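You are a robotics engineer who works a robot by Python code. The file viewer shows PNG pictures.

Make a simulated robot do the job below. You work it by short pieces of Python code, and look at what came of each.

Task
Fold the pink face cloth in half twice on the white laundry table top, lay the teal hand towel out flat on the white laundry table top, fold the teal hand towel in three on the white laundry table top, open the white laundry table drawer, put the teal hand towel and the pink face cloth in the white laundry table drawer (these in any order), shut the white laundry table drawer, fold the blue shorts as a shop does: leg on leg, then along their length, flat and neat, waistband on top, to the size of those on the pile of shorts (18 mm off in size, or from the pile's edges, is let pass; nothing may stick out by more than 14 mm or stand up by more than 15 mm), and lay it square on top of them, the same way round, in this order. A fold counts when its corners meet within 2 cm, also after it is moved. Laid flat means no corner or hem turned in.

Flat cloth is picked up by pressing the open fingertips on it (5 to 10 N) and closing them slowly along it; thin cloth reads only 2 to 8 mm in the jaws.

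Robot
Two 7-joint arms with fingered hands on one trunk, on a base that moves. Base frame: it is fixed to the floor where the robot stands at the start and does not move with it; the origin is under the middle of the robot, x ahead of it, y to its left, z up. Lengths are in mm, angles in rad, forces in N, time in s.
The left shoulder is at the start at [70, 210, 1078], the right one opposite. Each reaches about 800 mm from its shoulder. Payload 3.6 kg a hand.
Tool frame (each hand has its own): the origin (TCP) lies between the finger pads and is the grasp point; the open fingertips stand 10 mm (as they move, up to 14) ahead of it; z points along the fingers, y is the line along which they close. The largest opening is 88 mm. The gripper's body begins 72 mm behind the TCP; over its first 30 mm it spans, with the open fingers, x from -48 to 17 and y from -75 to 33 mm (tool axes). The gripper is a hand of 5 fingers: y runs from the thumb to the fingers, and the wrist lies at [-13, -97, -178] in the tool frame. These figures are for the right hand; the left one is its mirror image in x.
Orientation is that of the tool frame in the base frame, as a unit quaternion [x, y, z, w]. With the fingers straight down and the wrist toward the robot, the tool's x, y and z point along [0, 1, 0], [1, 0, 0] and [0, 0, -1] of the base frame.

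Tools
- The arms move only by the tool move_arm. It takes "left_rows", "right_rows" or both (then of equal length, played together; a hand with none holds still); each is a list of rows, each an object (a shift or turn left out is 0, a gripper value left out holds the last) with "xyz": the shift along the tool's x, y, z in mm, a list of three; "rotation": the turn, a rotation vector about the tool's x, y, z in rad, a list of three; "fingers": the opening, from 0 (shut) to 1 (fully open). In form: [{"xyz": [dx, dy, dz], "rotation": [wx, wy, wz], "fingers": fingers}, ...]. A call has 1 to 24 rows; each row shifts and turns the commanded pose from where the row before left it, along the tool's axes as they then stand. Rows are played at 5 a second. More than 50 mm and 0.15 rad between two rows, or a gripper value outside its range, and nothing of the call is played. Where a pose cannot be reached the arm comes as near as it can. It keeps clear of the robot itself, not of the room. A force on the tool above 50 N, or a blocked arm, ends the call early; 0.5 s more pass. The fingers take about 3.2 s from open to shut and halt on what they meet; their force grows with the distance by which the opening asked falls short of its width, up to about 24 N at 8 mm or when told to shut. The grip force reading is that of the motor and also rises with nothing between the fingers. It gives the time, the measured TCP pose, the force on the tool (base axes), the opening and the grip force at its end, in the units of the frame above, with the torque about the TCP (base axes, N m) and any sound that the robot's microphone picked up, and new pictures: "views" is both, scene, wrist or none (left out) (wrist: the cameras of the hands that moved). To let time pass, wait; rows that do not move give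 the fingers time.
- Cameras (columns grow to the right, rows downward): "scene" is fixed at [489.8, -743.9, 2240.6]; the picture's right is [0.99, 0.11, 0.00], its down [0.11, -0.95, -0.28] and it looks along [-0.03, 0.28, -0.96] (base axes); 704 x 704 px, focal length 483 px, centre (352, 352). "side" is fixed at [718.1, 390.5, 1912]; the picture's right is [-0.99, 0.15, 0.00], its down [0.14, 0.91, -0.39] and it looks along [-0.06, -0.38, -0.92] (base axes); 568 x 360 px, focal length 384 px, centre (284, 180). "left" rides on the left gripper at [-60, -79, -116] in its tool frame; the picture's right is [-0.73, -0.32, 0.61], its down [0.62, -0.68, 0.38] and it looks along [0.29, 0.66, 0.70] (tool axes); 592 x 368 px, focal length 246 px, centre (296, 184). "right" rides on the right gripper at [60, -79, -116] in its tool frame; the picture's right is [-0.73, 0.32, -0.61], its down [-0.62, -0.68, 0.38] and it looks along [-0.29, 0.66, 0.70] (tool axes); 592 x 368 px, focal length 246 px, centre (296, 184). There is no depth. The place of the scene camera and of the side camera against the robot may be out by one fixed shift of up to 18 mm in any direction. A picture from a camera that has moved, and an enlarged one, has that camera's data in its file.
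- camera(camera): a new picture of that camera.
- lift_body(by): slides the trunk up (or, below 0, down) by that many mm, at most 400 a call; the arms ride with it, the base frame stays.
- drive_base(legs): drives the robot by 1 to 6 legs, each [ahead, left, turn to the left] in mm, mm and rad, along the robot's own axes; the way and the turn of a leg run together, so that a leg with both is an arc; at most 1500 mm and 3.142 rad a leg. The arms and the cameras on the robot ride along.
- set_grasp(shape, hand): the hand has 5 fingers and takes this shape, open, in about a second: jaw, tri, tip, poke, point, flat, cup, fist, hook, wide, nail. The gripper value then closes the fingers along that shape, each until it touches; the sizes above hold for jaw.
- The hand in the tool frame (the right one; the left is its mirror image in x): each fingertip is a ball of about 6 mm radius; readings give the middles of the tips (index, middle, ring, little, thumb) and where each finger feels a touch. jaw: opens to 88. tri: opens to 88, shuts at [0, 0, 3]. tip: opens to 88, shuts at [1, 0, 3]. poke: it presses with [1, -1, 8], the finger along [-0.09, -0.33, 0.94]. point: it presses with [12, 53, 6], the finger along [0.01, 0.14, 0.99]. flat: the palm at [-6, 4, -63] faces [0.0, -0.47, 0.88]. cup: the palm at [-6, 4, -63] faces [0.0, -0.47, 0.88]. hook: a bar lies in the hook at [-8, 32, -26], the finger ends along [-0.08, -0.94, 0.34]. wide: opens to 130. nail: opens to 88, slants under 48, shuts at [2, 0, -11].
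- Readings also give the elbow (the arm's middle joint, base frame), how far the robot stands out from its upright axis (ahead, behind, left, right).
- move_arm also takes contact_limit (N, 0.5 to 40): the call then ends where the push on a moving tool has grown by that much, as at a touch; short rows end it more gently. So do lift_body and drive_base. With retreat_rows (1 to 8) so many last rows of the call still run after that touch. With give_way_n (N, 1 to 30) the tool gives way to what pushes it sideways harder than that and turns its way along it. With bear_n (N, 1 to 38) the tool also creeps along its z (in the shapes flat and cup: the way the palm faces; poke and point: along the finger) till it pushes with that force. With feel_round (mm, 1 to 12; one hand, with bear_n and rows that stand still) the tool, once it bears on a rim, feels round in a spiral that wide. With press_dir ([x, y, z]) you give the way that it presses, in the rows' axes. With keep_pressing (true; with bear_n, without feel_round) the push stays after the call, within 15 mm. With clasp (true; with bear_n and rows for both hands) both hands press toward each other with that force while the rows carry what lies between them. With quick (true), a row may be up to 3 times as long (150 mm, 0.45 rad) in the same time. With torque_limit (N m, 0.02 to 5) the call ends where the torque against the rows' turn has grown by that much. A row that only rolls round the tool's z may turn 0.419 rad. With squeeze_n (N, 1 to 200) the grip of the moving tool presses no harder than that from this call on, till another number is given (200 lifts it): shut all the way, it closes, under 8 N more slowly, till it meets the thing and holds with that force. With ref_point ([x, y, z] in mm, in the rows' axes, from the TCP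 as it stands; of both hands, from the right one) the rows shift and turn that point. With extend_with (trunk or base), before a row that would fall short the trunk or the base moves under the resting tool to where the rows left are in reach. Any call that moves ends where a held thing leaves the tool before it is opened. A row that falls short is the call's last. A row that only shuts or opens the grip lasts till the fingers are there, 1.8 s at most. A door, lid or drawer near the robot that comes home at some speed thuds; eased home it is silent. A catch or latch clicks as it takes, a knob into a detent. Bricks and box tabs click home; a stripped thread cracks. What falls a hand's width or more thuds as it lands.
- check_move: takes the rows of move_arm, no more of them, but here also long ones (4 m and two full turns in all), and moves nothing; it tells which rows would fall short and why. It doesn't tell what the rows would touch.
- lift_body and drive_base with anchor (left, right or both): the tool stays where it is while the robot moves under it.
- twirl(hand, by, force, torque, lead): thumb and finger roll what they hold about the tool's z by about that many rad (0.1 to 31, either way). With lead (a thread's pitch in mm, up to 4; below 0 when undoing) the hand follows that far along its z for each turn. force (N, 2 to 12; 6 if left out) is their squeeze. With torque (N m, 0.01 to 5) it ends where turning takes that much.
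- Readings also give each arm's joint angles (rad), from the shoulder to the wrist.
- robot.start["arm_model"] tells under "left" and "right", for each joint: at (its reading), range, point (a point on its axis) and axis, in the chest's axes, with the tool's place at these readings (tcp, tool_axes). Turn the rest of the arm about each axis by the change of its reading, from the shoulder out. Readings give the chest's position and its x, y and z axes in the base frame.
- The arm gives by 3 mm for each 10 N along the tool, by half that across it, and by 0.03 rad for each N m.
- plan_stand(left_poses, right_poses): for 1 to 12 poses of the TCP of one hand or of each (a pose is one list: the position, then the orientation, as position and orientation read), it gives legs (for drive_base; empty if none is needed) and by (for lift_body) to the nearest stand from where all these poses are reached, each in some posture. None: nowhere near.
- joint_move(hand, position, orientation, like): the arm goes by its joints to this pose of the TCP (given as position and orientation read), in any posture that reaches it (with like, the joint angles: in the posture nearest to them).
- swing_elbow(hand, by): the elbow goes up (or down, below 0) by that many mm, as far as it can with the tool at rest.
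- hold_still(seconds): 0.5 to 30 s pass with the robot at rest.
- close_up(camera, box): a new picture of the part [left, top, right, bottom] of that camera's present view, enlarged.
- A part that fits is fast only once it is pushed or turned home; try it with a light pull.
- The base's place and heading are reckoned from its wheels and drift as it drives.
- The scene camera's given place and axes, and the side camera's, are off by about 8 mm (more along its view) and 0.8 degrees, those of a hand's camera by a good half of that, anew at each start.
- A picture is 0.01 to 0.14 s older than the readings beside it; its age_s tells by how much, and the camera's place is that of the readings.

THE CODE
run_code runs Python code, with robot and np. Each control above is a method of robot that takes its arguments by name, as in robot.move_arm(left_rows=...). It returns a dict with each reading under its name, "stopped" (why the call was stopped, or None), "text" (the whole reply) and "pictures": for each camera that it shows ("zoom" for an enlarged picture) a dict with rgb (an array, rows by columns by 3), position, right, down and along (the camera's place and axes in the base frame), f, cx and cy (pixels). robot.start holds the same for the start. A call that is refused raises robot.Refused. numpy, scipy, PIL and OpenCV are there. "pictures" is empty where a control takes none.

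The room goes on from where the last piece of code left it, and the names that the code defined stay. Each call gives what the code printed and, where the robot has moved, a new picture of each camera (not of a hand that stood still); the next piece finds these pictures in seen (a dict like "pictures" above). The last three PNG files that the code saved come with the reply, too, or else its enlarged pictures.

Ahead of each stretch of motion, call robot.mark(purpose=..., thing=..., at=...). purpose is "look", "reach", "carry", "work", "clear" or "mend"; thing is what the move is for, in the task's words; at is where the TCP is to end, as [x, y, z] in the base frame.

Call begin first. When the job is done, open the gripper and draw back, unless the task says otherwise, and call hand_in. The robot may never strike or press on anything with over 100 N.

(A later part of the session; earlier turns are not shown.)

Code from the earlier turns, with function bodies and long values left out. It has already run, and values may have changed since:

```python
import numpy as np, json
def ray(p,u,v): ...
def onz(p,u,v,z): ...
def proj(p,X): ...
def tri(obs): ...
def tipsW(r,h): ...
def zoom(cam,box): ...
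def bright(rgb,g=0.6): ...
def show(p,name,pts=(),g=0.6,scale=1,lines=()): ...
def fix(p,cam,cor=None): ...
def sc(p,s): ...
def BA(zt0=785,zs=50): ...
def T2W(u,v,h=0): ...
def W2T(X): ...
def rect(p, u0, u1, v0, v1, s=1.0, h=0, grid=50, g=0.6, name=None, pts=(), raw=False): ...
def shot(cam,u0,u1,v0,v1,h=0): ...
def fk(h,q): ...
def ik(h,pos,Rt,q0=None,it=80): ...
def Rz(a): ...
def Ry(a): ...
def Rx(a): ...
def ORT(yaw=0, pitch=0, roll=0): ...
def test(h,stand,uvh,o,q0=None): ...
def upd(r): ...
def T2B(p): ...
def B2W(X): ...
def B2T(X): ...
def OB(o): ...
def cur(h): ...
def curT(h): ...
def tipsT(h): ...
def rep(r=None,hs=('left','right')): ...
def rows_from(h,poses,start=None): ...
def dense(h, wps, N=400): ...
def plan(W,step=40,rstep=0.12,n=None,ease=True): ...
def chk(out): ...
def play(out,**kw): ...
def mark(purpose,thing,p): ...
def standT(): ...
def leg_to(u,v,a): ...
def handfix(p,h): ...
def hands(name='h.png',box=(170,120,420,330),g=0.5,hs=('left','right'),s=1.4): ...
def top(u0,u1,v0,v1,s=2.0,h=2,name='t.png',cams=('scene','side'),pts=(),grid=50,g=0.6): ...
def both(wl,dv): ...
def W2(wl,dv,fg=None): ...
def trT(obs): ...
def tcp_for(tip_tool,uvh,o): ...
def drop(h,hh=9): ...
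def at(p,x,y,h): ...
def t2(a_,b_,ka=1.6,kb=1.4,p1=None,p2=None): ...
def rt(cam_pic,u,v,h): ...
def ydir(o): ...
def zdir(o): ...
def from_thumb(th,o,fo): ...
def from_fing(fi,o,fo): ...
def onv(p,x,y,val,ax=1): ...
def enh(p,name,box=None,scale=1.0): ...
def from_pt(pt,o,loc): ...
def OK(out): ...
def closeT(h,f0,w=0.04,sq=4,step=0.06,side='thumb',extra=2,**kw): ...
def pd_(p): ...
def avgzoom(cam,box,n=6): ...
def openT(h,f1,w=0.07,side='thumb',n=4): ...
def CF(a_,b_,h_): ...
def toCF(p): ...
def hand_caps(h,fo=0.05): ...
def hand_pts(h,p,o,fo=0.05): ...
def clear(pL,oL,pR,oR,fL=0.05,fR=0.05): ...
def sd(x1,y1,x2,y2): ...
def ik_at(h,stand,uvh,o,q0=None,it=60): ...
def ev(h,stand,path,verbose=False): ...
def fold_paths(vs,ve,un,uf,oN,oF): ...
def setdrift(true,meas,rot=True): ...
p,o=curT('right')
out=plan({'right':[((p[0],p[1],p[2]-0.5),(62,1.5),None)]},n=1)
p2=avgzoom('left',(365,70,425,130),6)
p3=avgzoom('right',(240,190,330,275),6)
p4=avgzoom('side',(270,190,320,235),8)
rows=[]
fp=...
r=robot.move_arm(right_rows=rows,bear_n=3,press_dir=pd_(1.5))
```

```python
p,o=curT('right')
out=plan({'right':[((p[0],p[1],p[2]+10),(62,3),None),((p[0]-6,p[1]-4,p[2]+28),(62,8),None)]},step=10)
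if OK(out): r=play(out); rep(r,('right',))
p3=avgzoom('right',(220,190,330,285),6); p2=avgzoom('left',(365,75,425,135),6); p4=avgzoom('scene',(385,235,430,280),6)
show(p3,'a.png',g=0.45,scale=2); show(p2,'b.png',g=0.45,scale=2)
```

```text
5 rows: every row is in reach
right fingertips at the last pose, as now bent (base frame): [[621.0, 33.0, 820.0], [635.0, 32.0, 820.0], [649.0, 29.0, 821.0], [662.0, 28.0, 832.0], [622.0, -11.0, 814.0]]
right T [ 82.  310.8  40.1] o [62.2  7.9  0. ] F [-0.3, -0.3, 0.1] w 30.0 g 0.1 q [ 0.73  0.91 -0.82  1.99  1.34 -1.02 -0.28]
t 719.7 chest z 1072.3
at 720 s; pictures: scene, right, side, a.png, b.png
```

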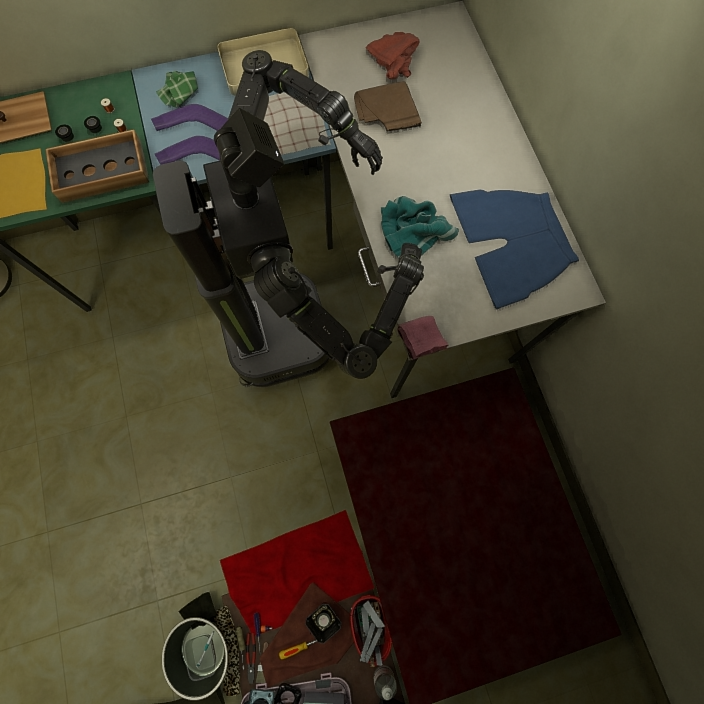

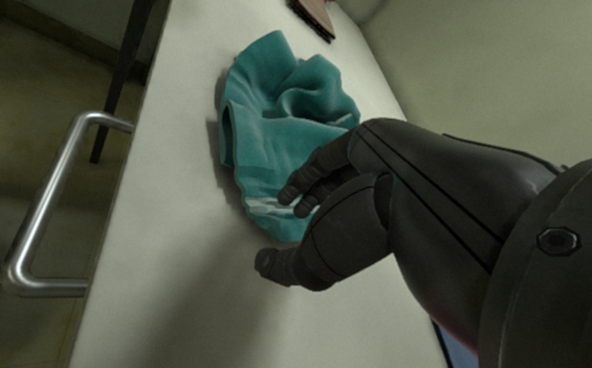

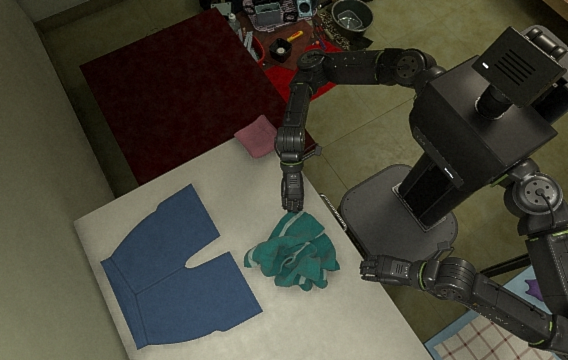

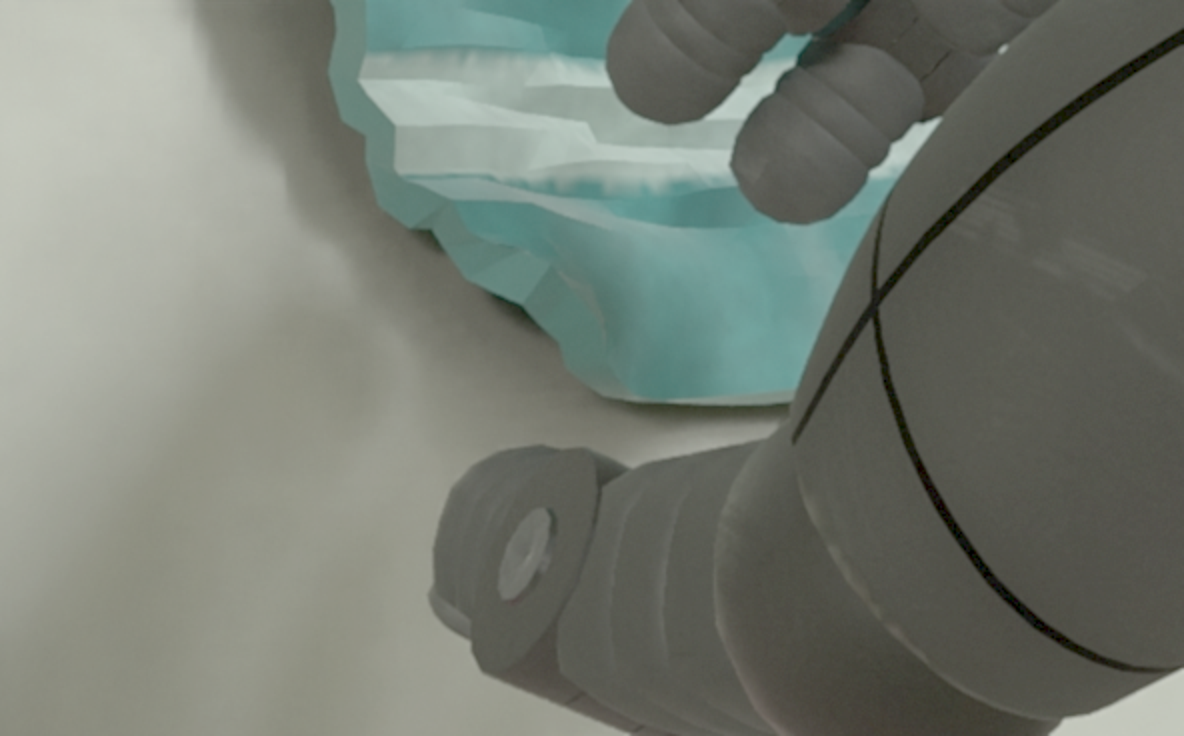

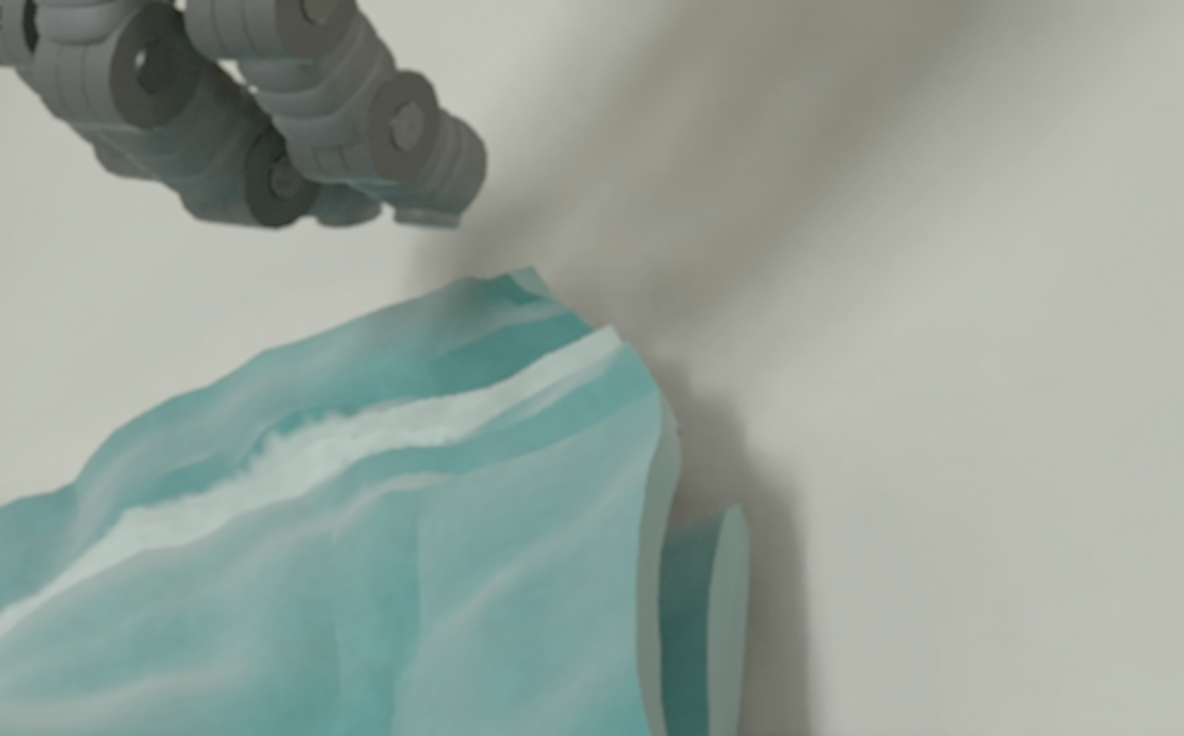

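```python
print('stripe in',trT([(p3,360/2,78/2),(p2,623/2,342/2)]))
print('tip',trT([(p3,622/2,398/2),(p2,532/2,268/2)]))
for xy in [(545,270),(435,215),(397,178),(620,398),(780,402)]: print(xy,at(p3,xy[0]/2,xy[1]/2,8))
p5=avgzoom('right',(200,90,300,250),6); p6=avgzoom('left',(375,85,425,165),6)
show(p5,'a.png',g=0.45,scale=2); show(p6,'b.png',g=0.45,scale=2)
top(20,180,270,430,s=4,h=10,name='t.png',grid=20)
```

```text
stripe in (array([ 75.3, 341.7,  11.7]), [1.2, 1.2])
tip (array([ 98.2, 315.2,   8.2]), [3.9, 3.9])
(545, 270) [ 95.6 327.7   8. ]
(435, 215) [ 83.6 331.2   8. ]
(397, 178) [ 79.7 334.1   8. ]
(620, 398) [103.1 316.1   8. ]
(780, 402) [123.7 318.    8. ]
at 720 s; pictures: a.png, b.png, t.png
```

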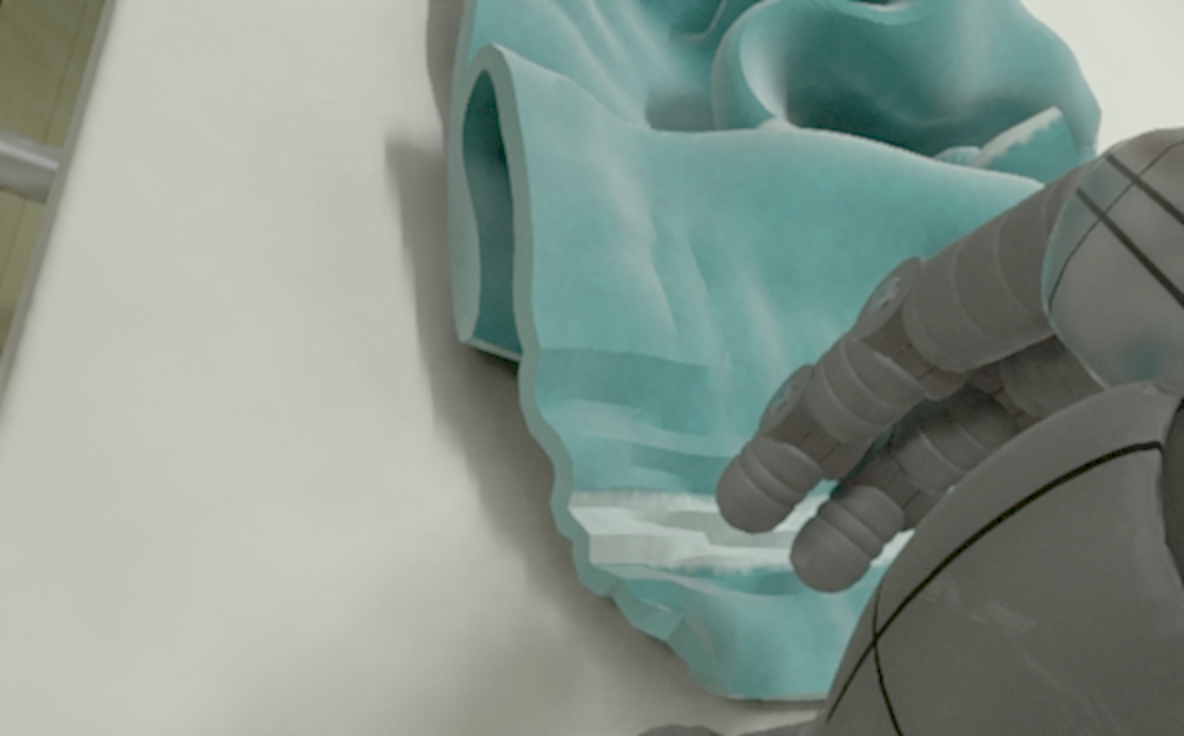

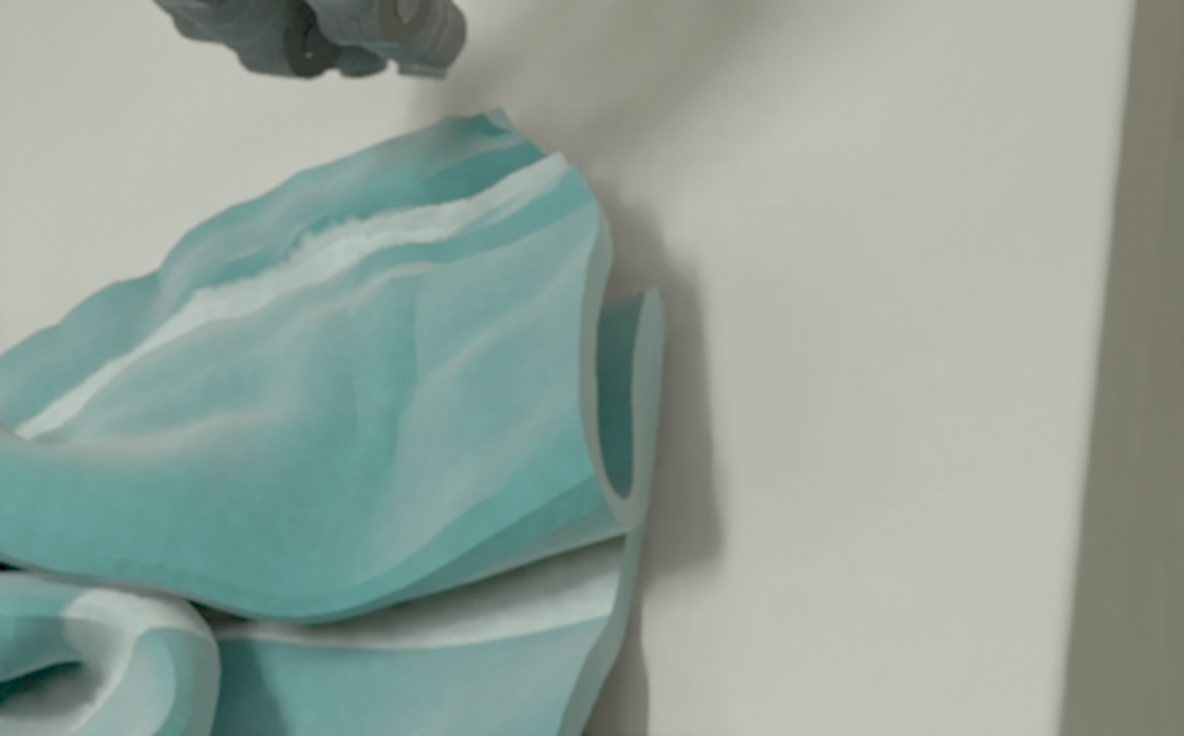

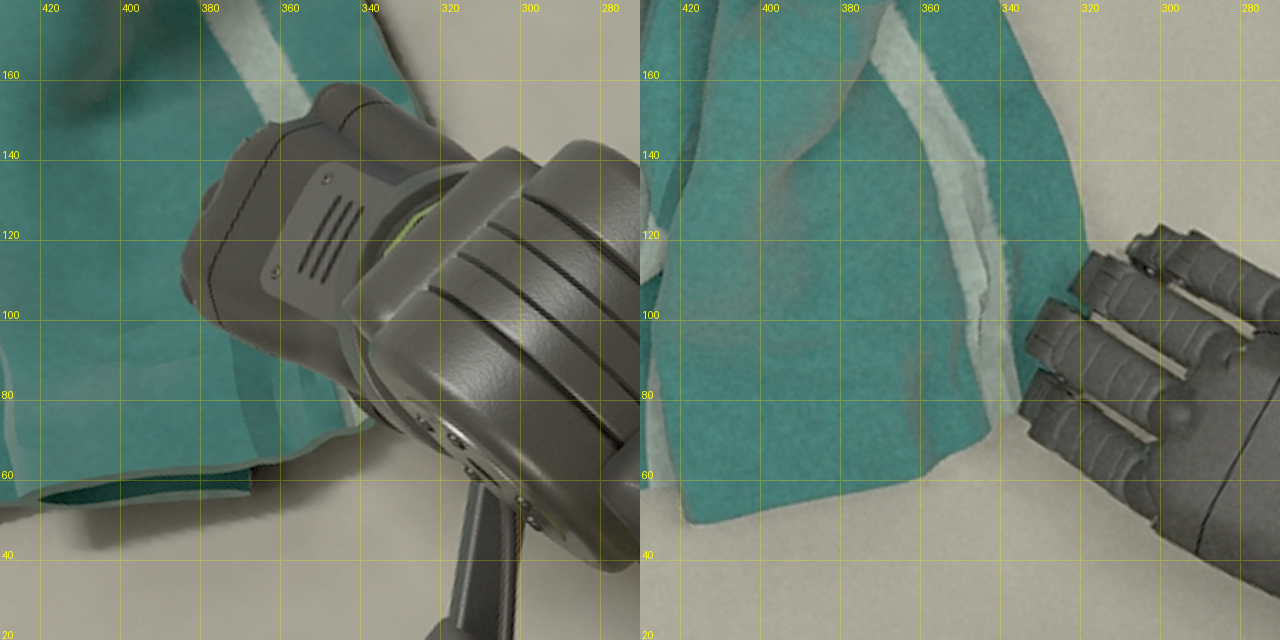

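```python
o_=(58,4,0)
tp=np.array(from_thumb((96.0,328.3,11.5),o_,0.2)); print(tp)
mark('mend','teal hand towel',tp)
out=plan({'right':[((tp[0],tp[1],tp[2]+14),o_,0.2),(tuple(tp),o_,0.2)]},step=12)
if OK(out):
    r=play(out); rep(r,('right',))
    r=robot.move_arm(right_rows=[{}]*5,bear_n=4,press_dir=pd_(4)); upd(r); rep(r,('right',)); print(tipsT('right'),r.get('right_touch'))
hands(hs=('right',),box=(200,150,380,290),s=2)
```

```text
[103.996 341.096  15.061]
7 rows: every row is in reach
right fingertips at the last pose, as now bent (base frame): [[631.0, 68.0, 793.0], [645.0, 66.0, 793.0], [659.0, 63.0, 795.0], [672.0, 63.0, 806.0], [629.0, 25.0, 791.0]]
right T [103.6 341.4  14.8] o [58.2  4.  -0.1] F [-0.5, -0.4, 0.3] w 17.7 g 0.1 q [ 0.78  0.76 -0.9   1.89  1.16 -1.08 -0.14]
t 721.6 chest z 1072.4
right T [103.4 341.7  13.8] o [58.2  3.9 -0.1] F [0.8, -0.6, 4.9] w 15.6 g 0.1 q [ 0.78  0.76 -0.9   1.89  1.16 -1.08 -0.15]
t 723.2 chest z 1072.4
[[107.739 357.192  11.037]
 [118.017 349.297  12.285]
 [131.869 342.992  14.563]
 [142.891 336.526  24.542]
 [ 95.961 329.117   9.489]] None
at 723 s; pictures: scene, right, side, h.png
```

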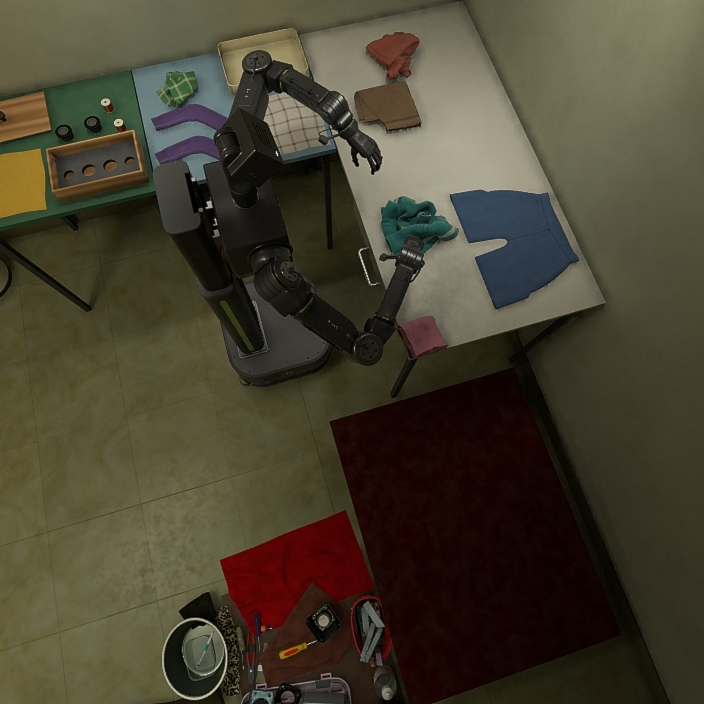

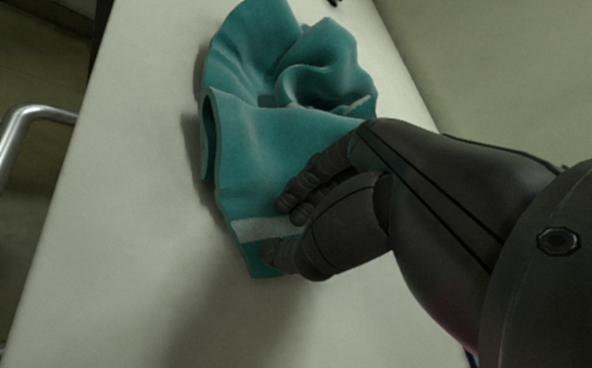

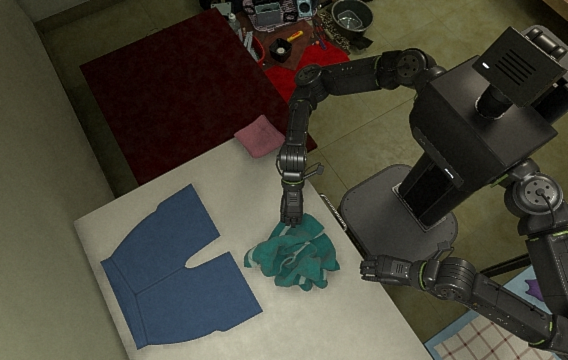

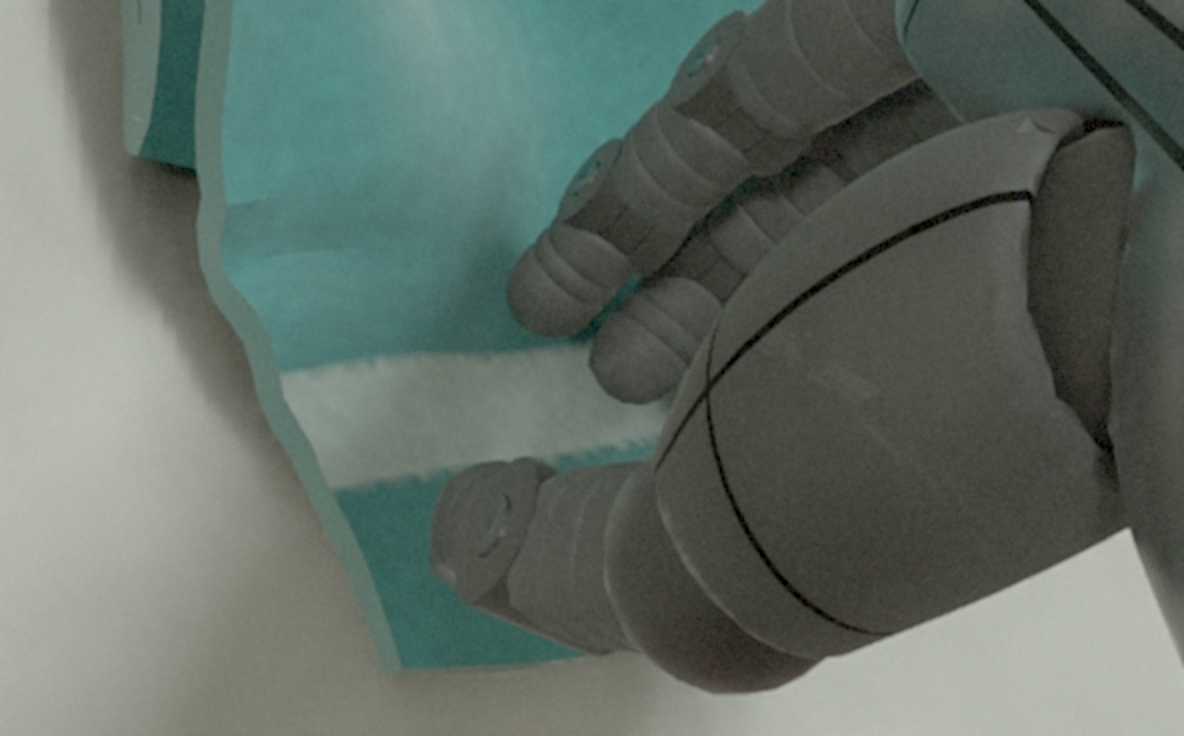

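```python
th=tipsT('right')[4].copy(); th[2]=10.0
W=[]
for pt,ff in [(12,0.26),(16,0.36),(14,0.45),(8,0.45),(3,0.45)]:
    o_=(58,pt,0); W.append((T2B(from_thumb(th,o_,ff)),OB(o_),ff))
rows=rows_from('right',W)
mark('work','teal hand towel',(108,348,14))
r=robot.move_arm(right_rows=rows); upd(r); rep(r,('right',))
r=robot.move_arm(right_rows=[{}]*4,bear_n=6,press_dir=pd_(3)); upd(r); rep(r,('right',)); print(tipsT('right'),r.get('right_touch'))
hands(hs=('right',),box=(200,130,380,290),s=2)
```

```text
right T [109.6 350.7  14.3] o [58.   3.2  0.3] F [0.0, -0.3, 5.3] w 39.6 g 6.1 q [ 0.81  0.72 -0.91  1.85  1.16 -1.1  -0.14]
t 724.8 chest z 1072.4
right T [110.3 351.5  14.2] o [58.   3.2  0.4] F [-0.4, 1.2, 6.8] w 29.1 g 0.1 q [ 0.81  0.72 -0.91  1.85  1.16 -1.1  -0.14]
t 726.3 chest z 1072.4
[[117.362 372.999  11.754]
 [128.451 362.995  12.013]
 [137.198 350.915  14.014]
 [148.337 346.349  24.465]
 [ 99.131 333.935  10.436]] None
at 726 s; pictures: scene, right, side, h.png
```

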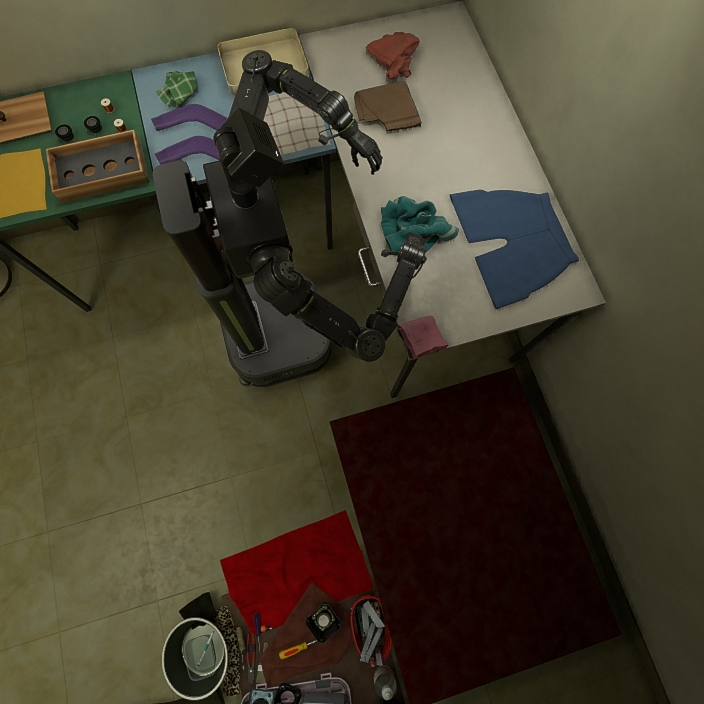

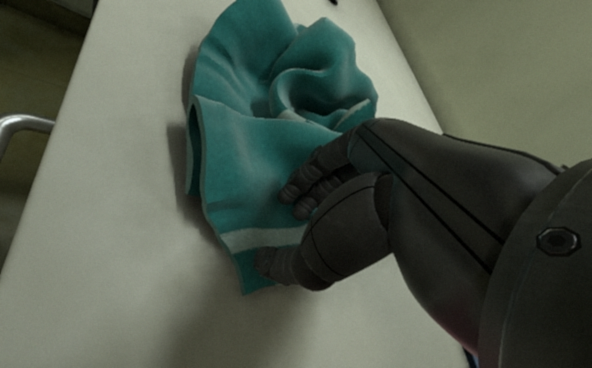

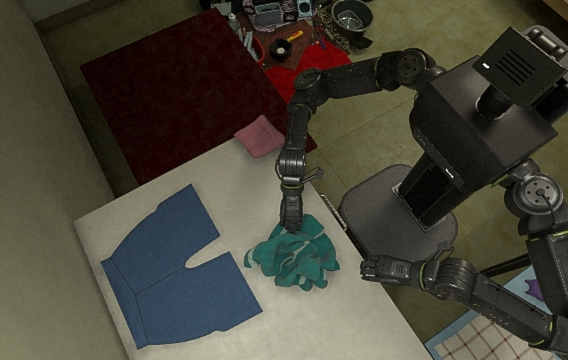

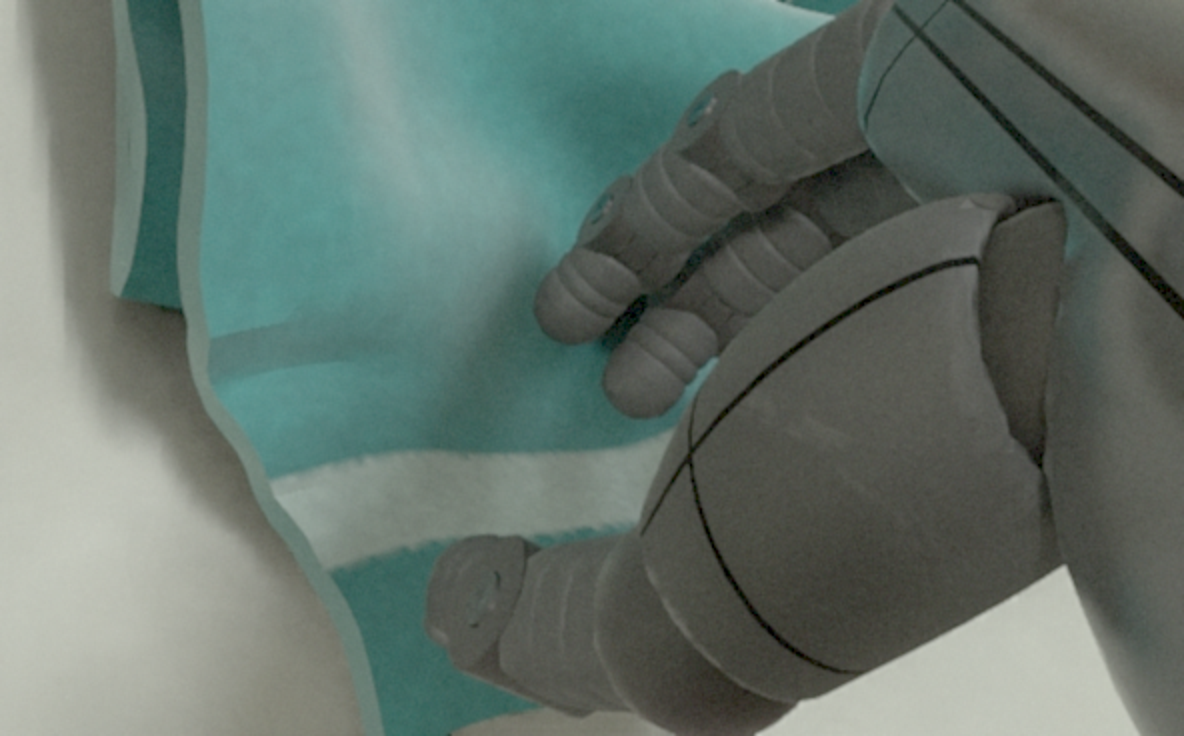

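```python
r=closeT('right',0.36,w=0.06,sq=6,step=0.05,side='mid',extra=3,bear_n=5,press_dir=pd_(3)); rep(r,('right',)); print(r['stopped'],tipsT('right'),r.get('right_touch'))
p3=avgzoom('right',(220,170,330,275),6); p2=avgzoom('left',(355,75,425,140),6)
show(p3,'a.png',g=0.45,scale=2); show(p2,'b.png',g=0.45,scale=2)
```

```text
right T [110.  351.3  13.8] o [58.   3.2  0.4] F [-0.1, 0.8, 5.2] w 10.8 g 6.4 q [ 0.81  0.72 -0.91  1.85  1.16 -1.1  -0.14]
t 729.1 chest z 1072.4
None [[110.604 361.497  11.126]
 [122.188 353.982  11.924]
 [132.937 343.601  13.959]
 [143.398 337.569  24.42 ]
 [105.418 346.356  12.337]] None
at 729 s; pictures: scene, right, side, a.png, b.png
```

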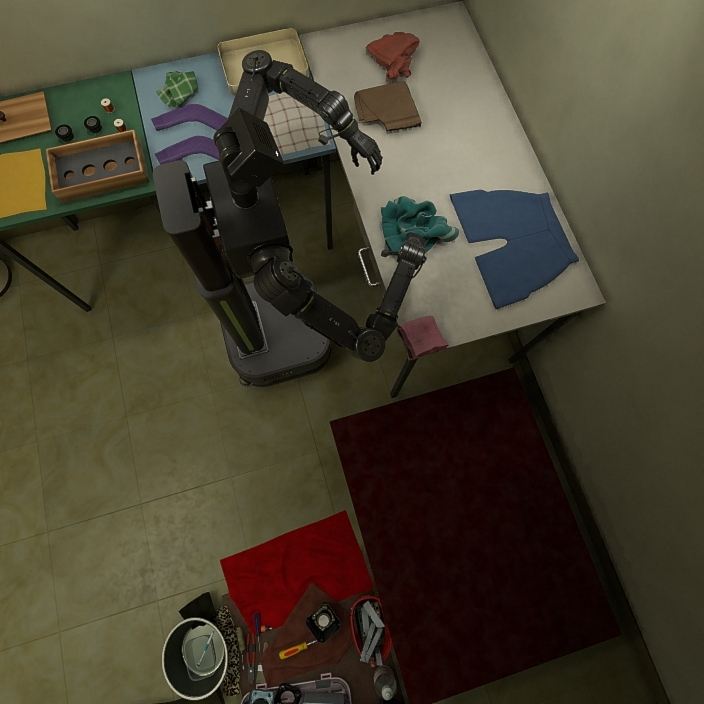

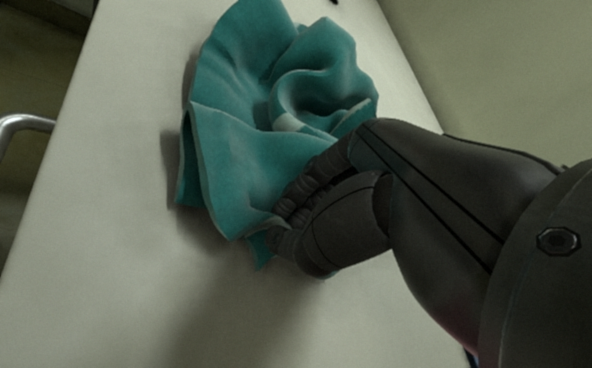

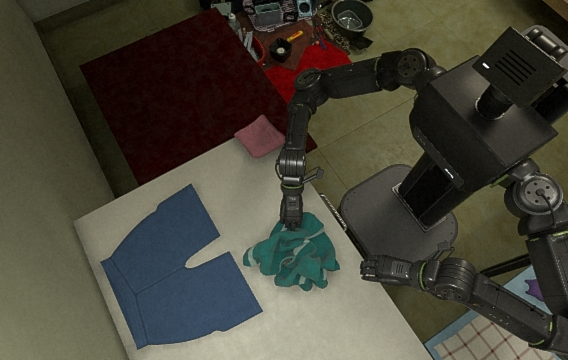

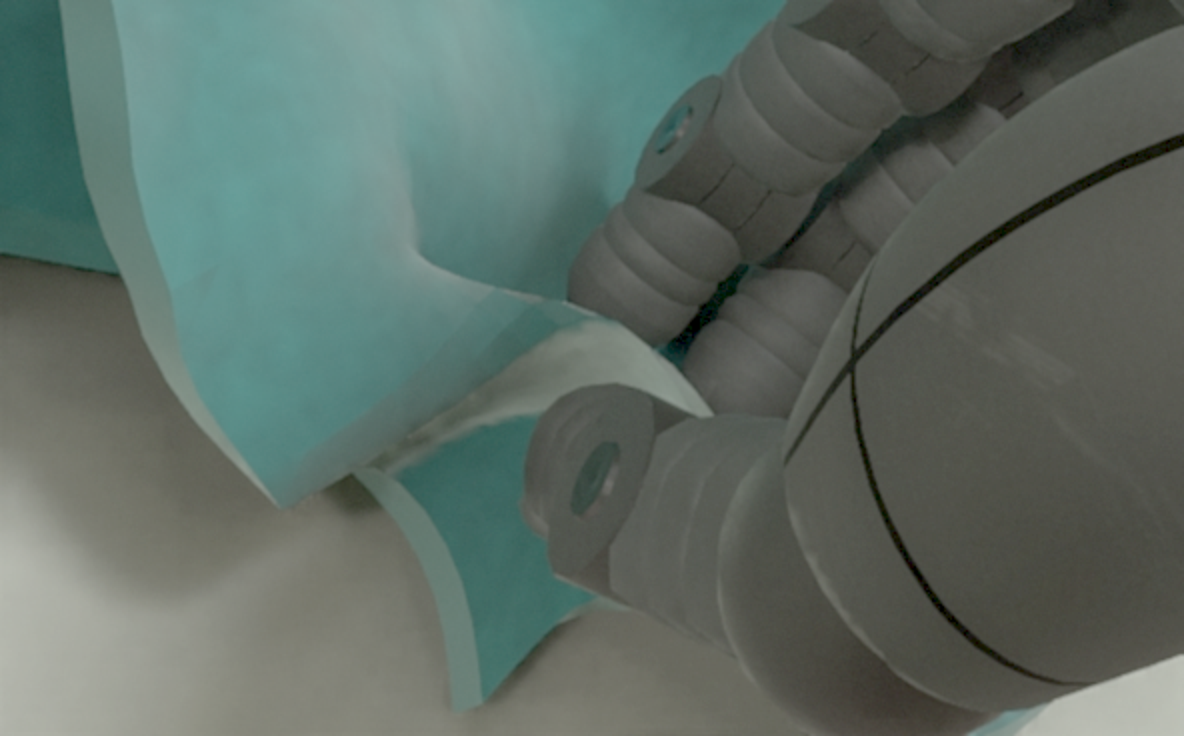

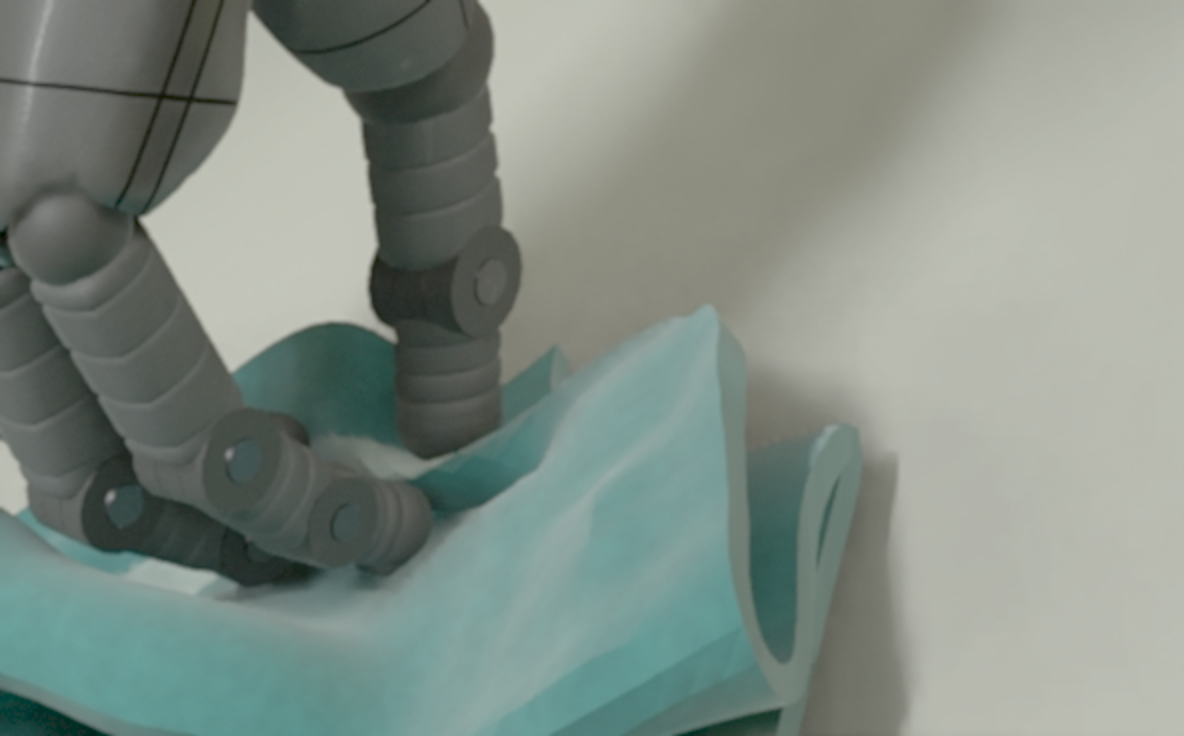

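```python
r=robot.move_arm(right_rows=[{'fingers':0.0}]*3,squeeze_n=8); upd(r); rep(r,('right',))
p,o=curT('right')
mark('carry','teal hand towel',(105,320,75))
out=plan({'right':[((p[0],p[1],p[2]+12),(58,4),None),((105,325,70),(56,10),None)]},step=12)
if OK(out): r=play(out); rep(r,('right',)); print(r['stopped'])
p3=avgzoom('right',(200,150,350,310),4); p2=avgzoom('left',(335,40,435,150),4)
show(p3,'a.png',g=0.45,scale=2); show(p2,'b.png',g=0.45,scale=2)
```

```text
right T [110.  351.2  13.9] o [57.9  3.2  0.4] F [0.3, 0.4, 6.0] w 7.8 g 7.9 q [ 0.81  0.72 -0.91  1.85  1.16 -1.1  -0.14]
t 730.0 chest z 1072.4
8 rows: every row is in reach
right fingertips at the last pose, as now bent (base frame): [[637.0, 42.0, 846.0], [652.0, 38.0, 846.0], [664.0, 31.0, 848.0], [676.0, 28.0, 858.0], [638.0, 25.0, 845.0]]
right T [105.2 324.6  68.1] o [56.2  9.9 -0.3] F [0.1, -0.3, -0.6] w 7.5 g 8.2 q [ 0.79  0.85 -0.79  1.98  1.25 -1.05 -0.12]
t 732.1 chest z 1072.3
None
at 732 s; pictures: scene, right, side, a.png, b.png
```

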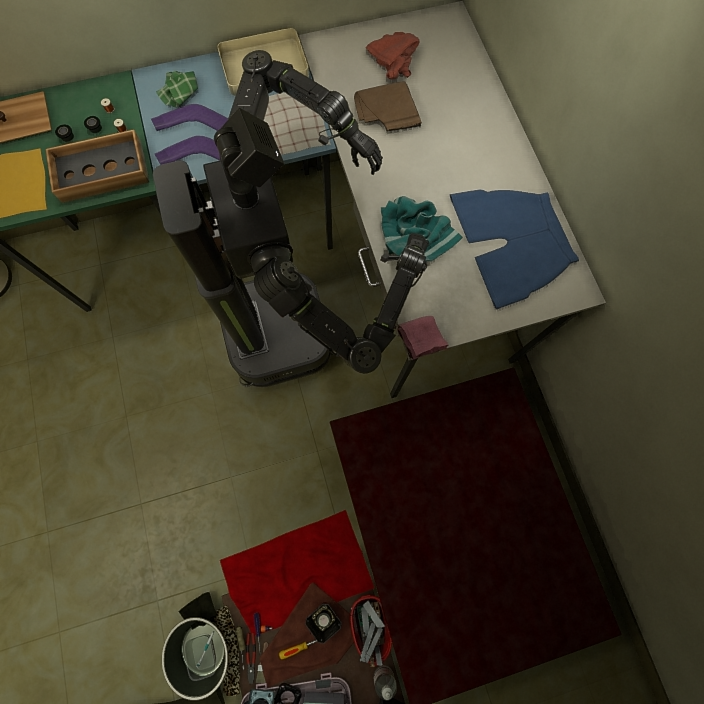

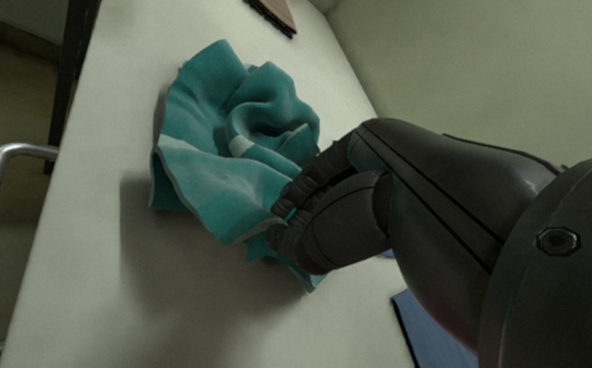

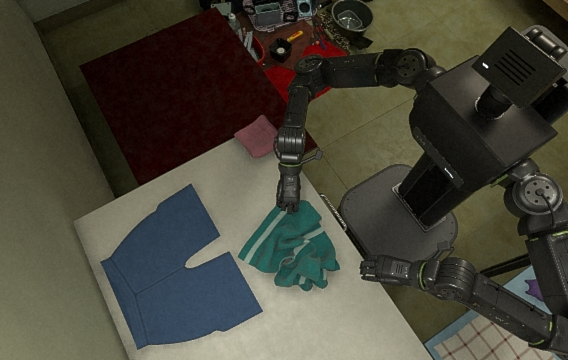

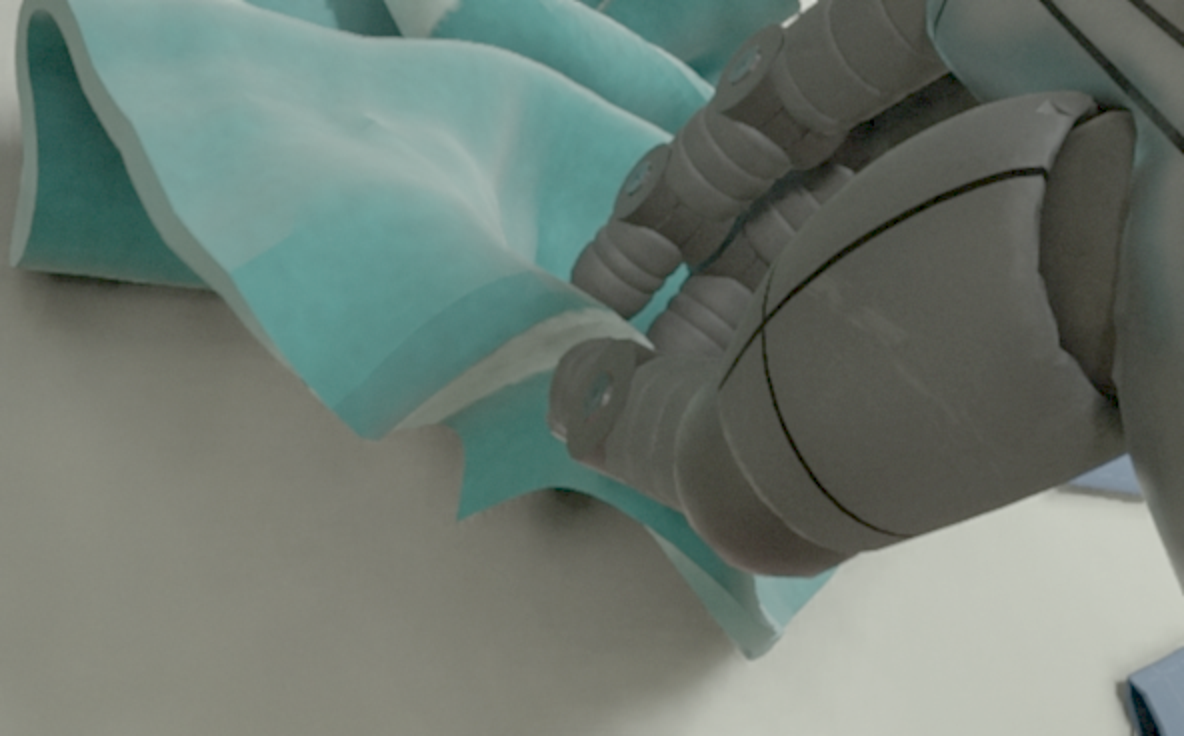

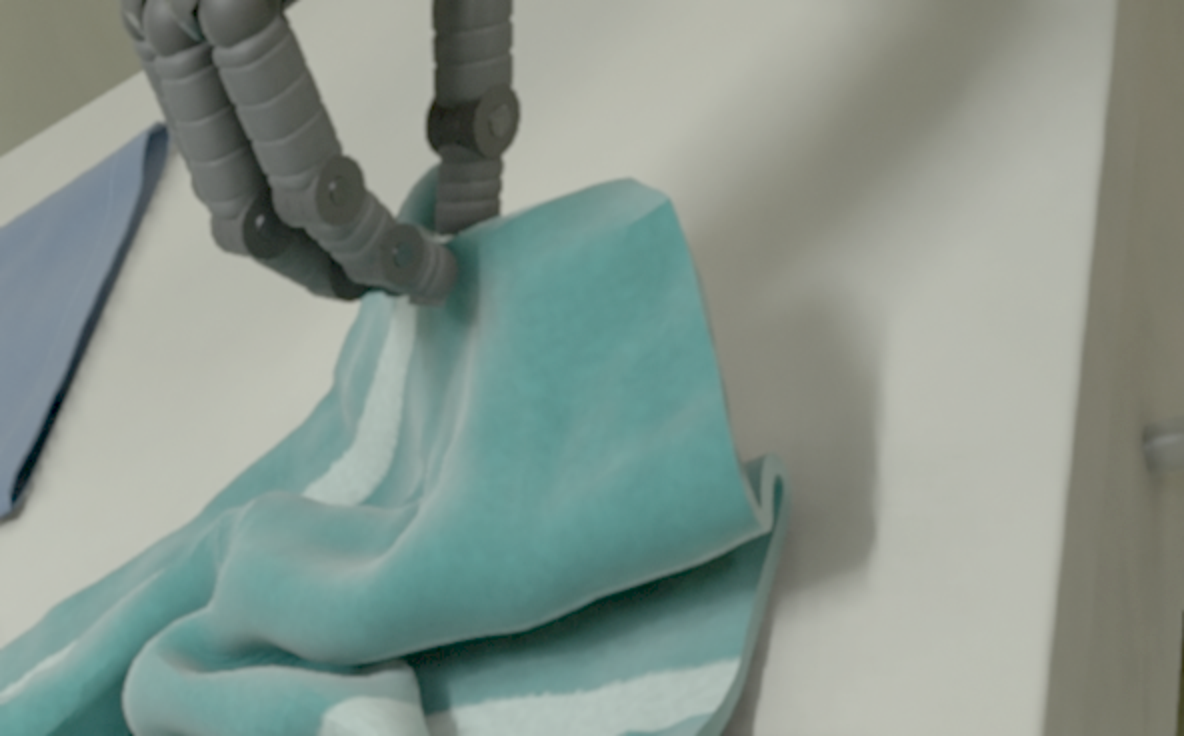

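```python
top(0,360,240,600,s=2.2,h=10,name='t.png',grid=50)
```

```text
at 732 s; pictures: t.png
```

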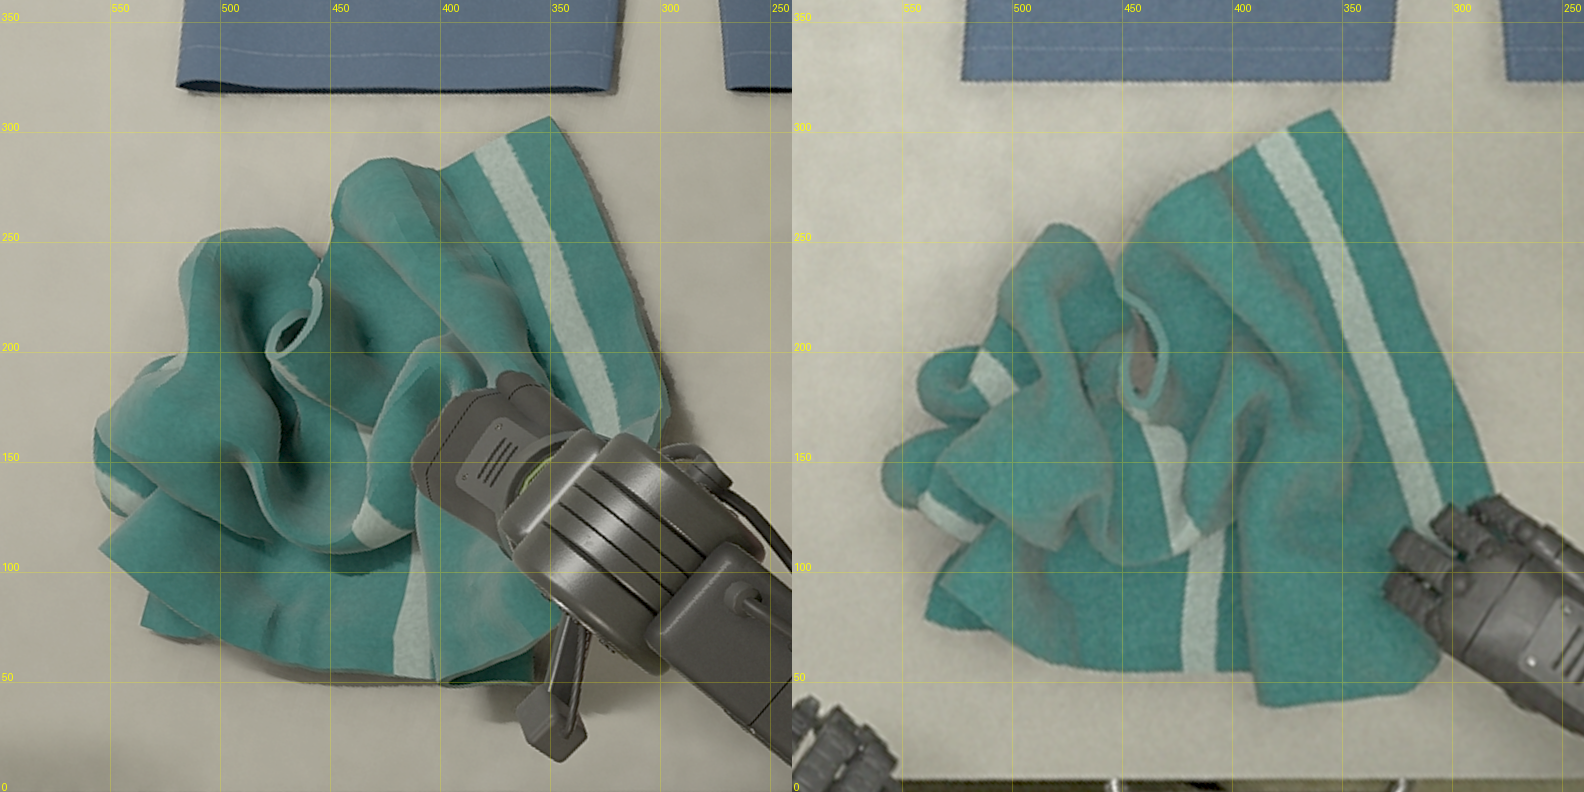

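```python
mark('carry','teal hand towel',(100,190,230))
out=plan({'right':[((102,270,140),(54,15),None),((100,195,220),(50,20),None)]},step=22)
if OK(out): r=play(out); rep(r,('right',)); print(r['stopped'])
p2=avgzoom('left',(250,40,450,280),3); show(p2,'a.png',g=0.45,scale=2)
top(0,360,160,620,s=1.7,h=10,name='t.png',grid=50)
```

```text
12 rows: every row is in reach
right fingertips at the last pose, as now bent (base frame): [[683.0, -80.0, 999.0], [696.0, -86.0, 999.0], [708.0, -94.0, 1000.0], [720.0, -100.0, 1010.0], [683.0, -96.0, 996.0]]
right T [ 99.5 195.3 219.4] o [50.  19.7 -0. ] F [0.1, -0.5, -1.2] w 2.1 g 8.4 q [ 0.8   1.21 -0.44  1.97  1.74 -1.07 -0.28]
t 735.2 chest z 1072.3
None
at 736 s; pictures: scene, right, side, a.png, t.png
```

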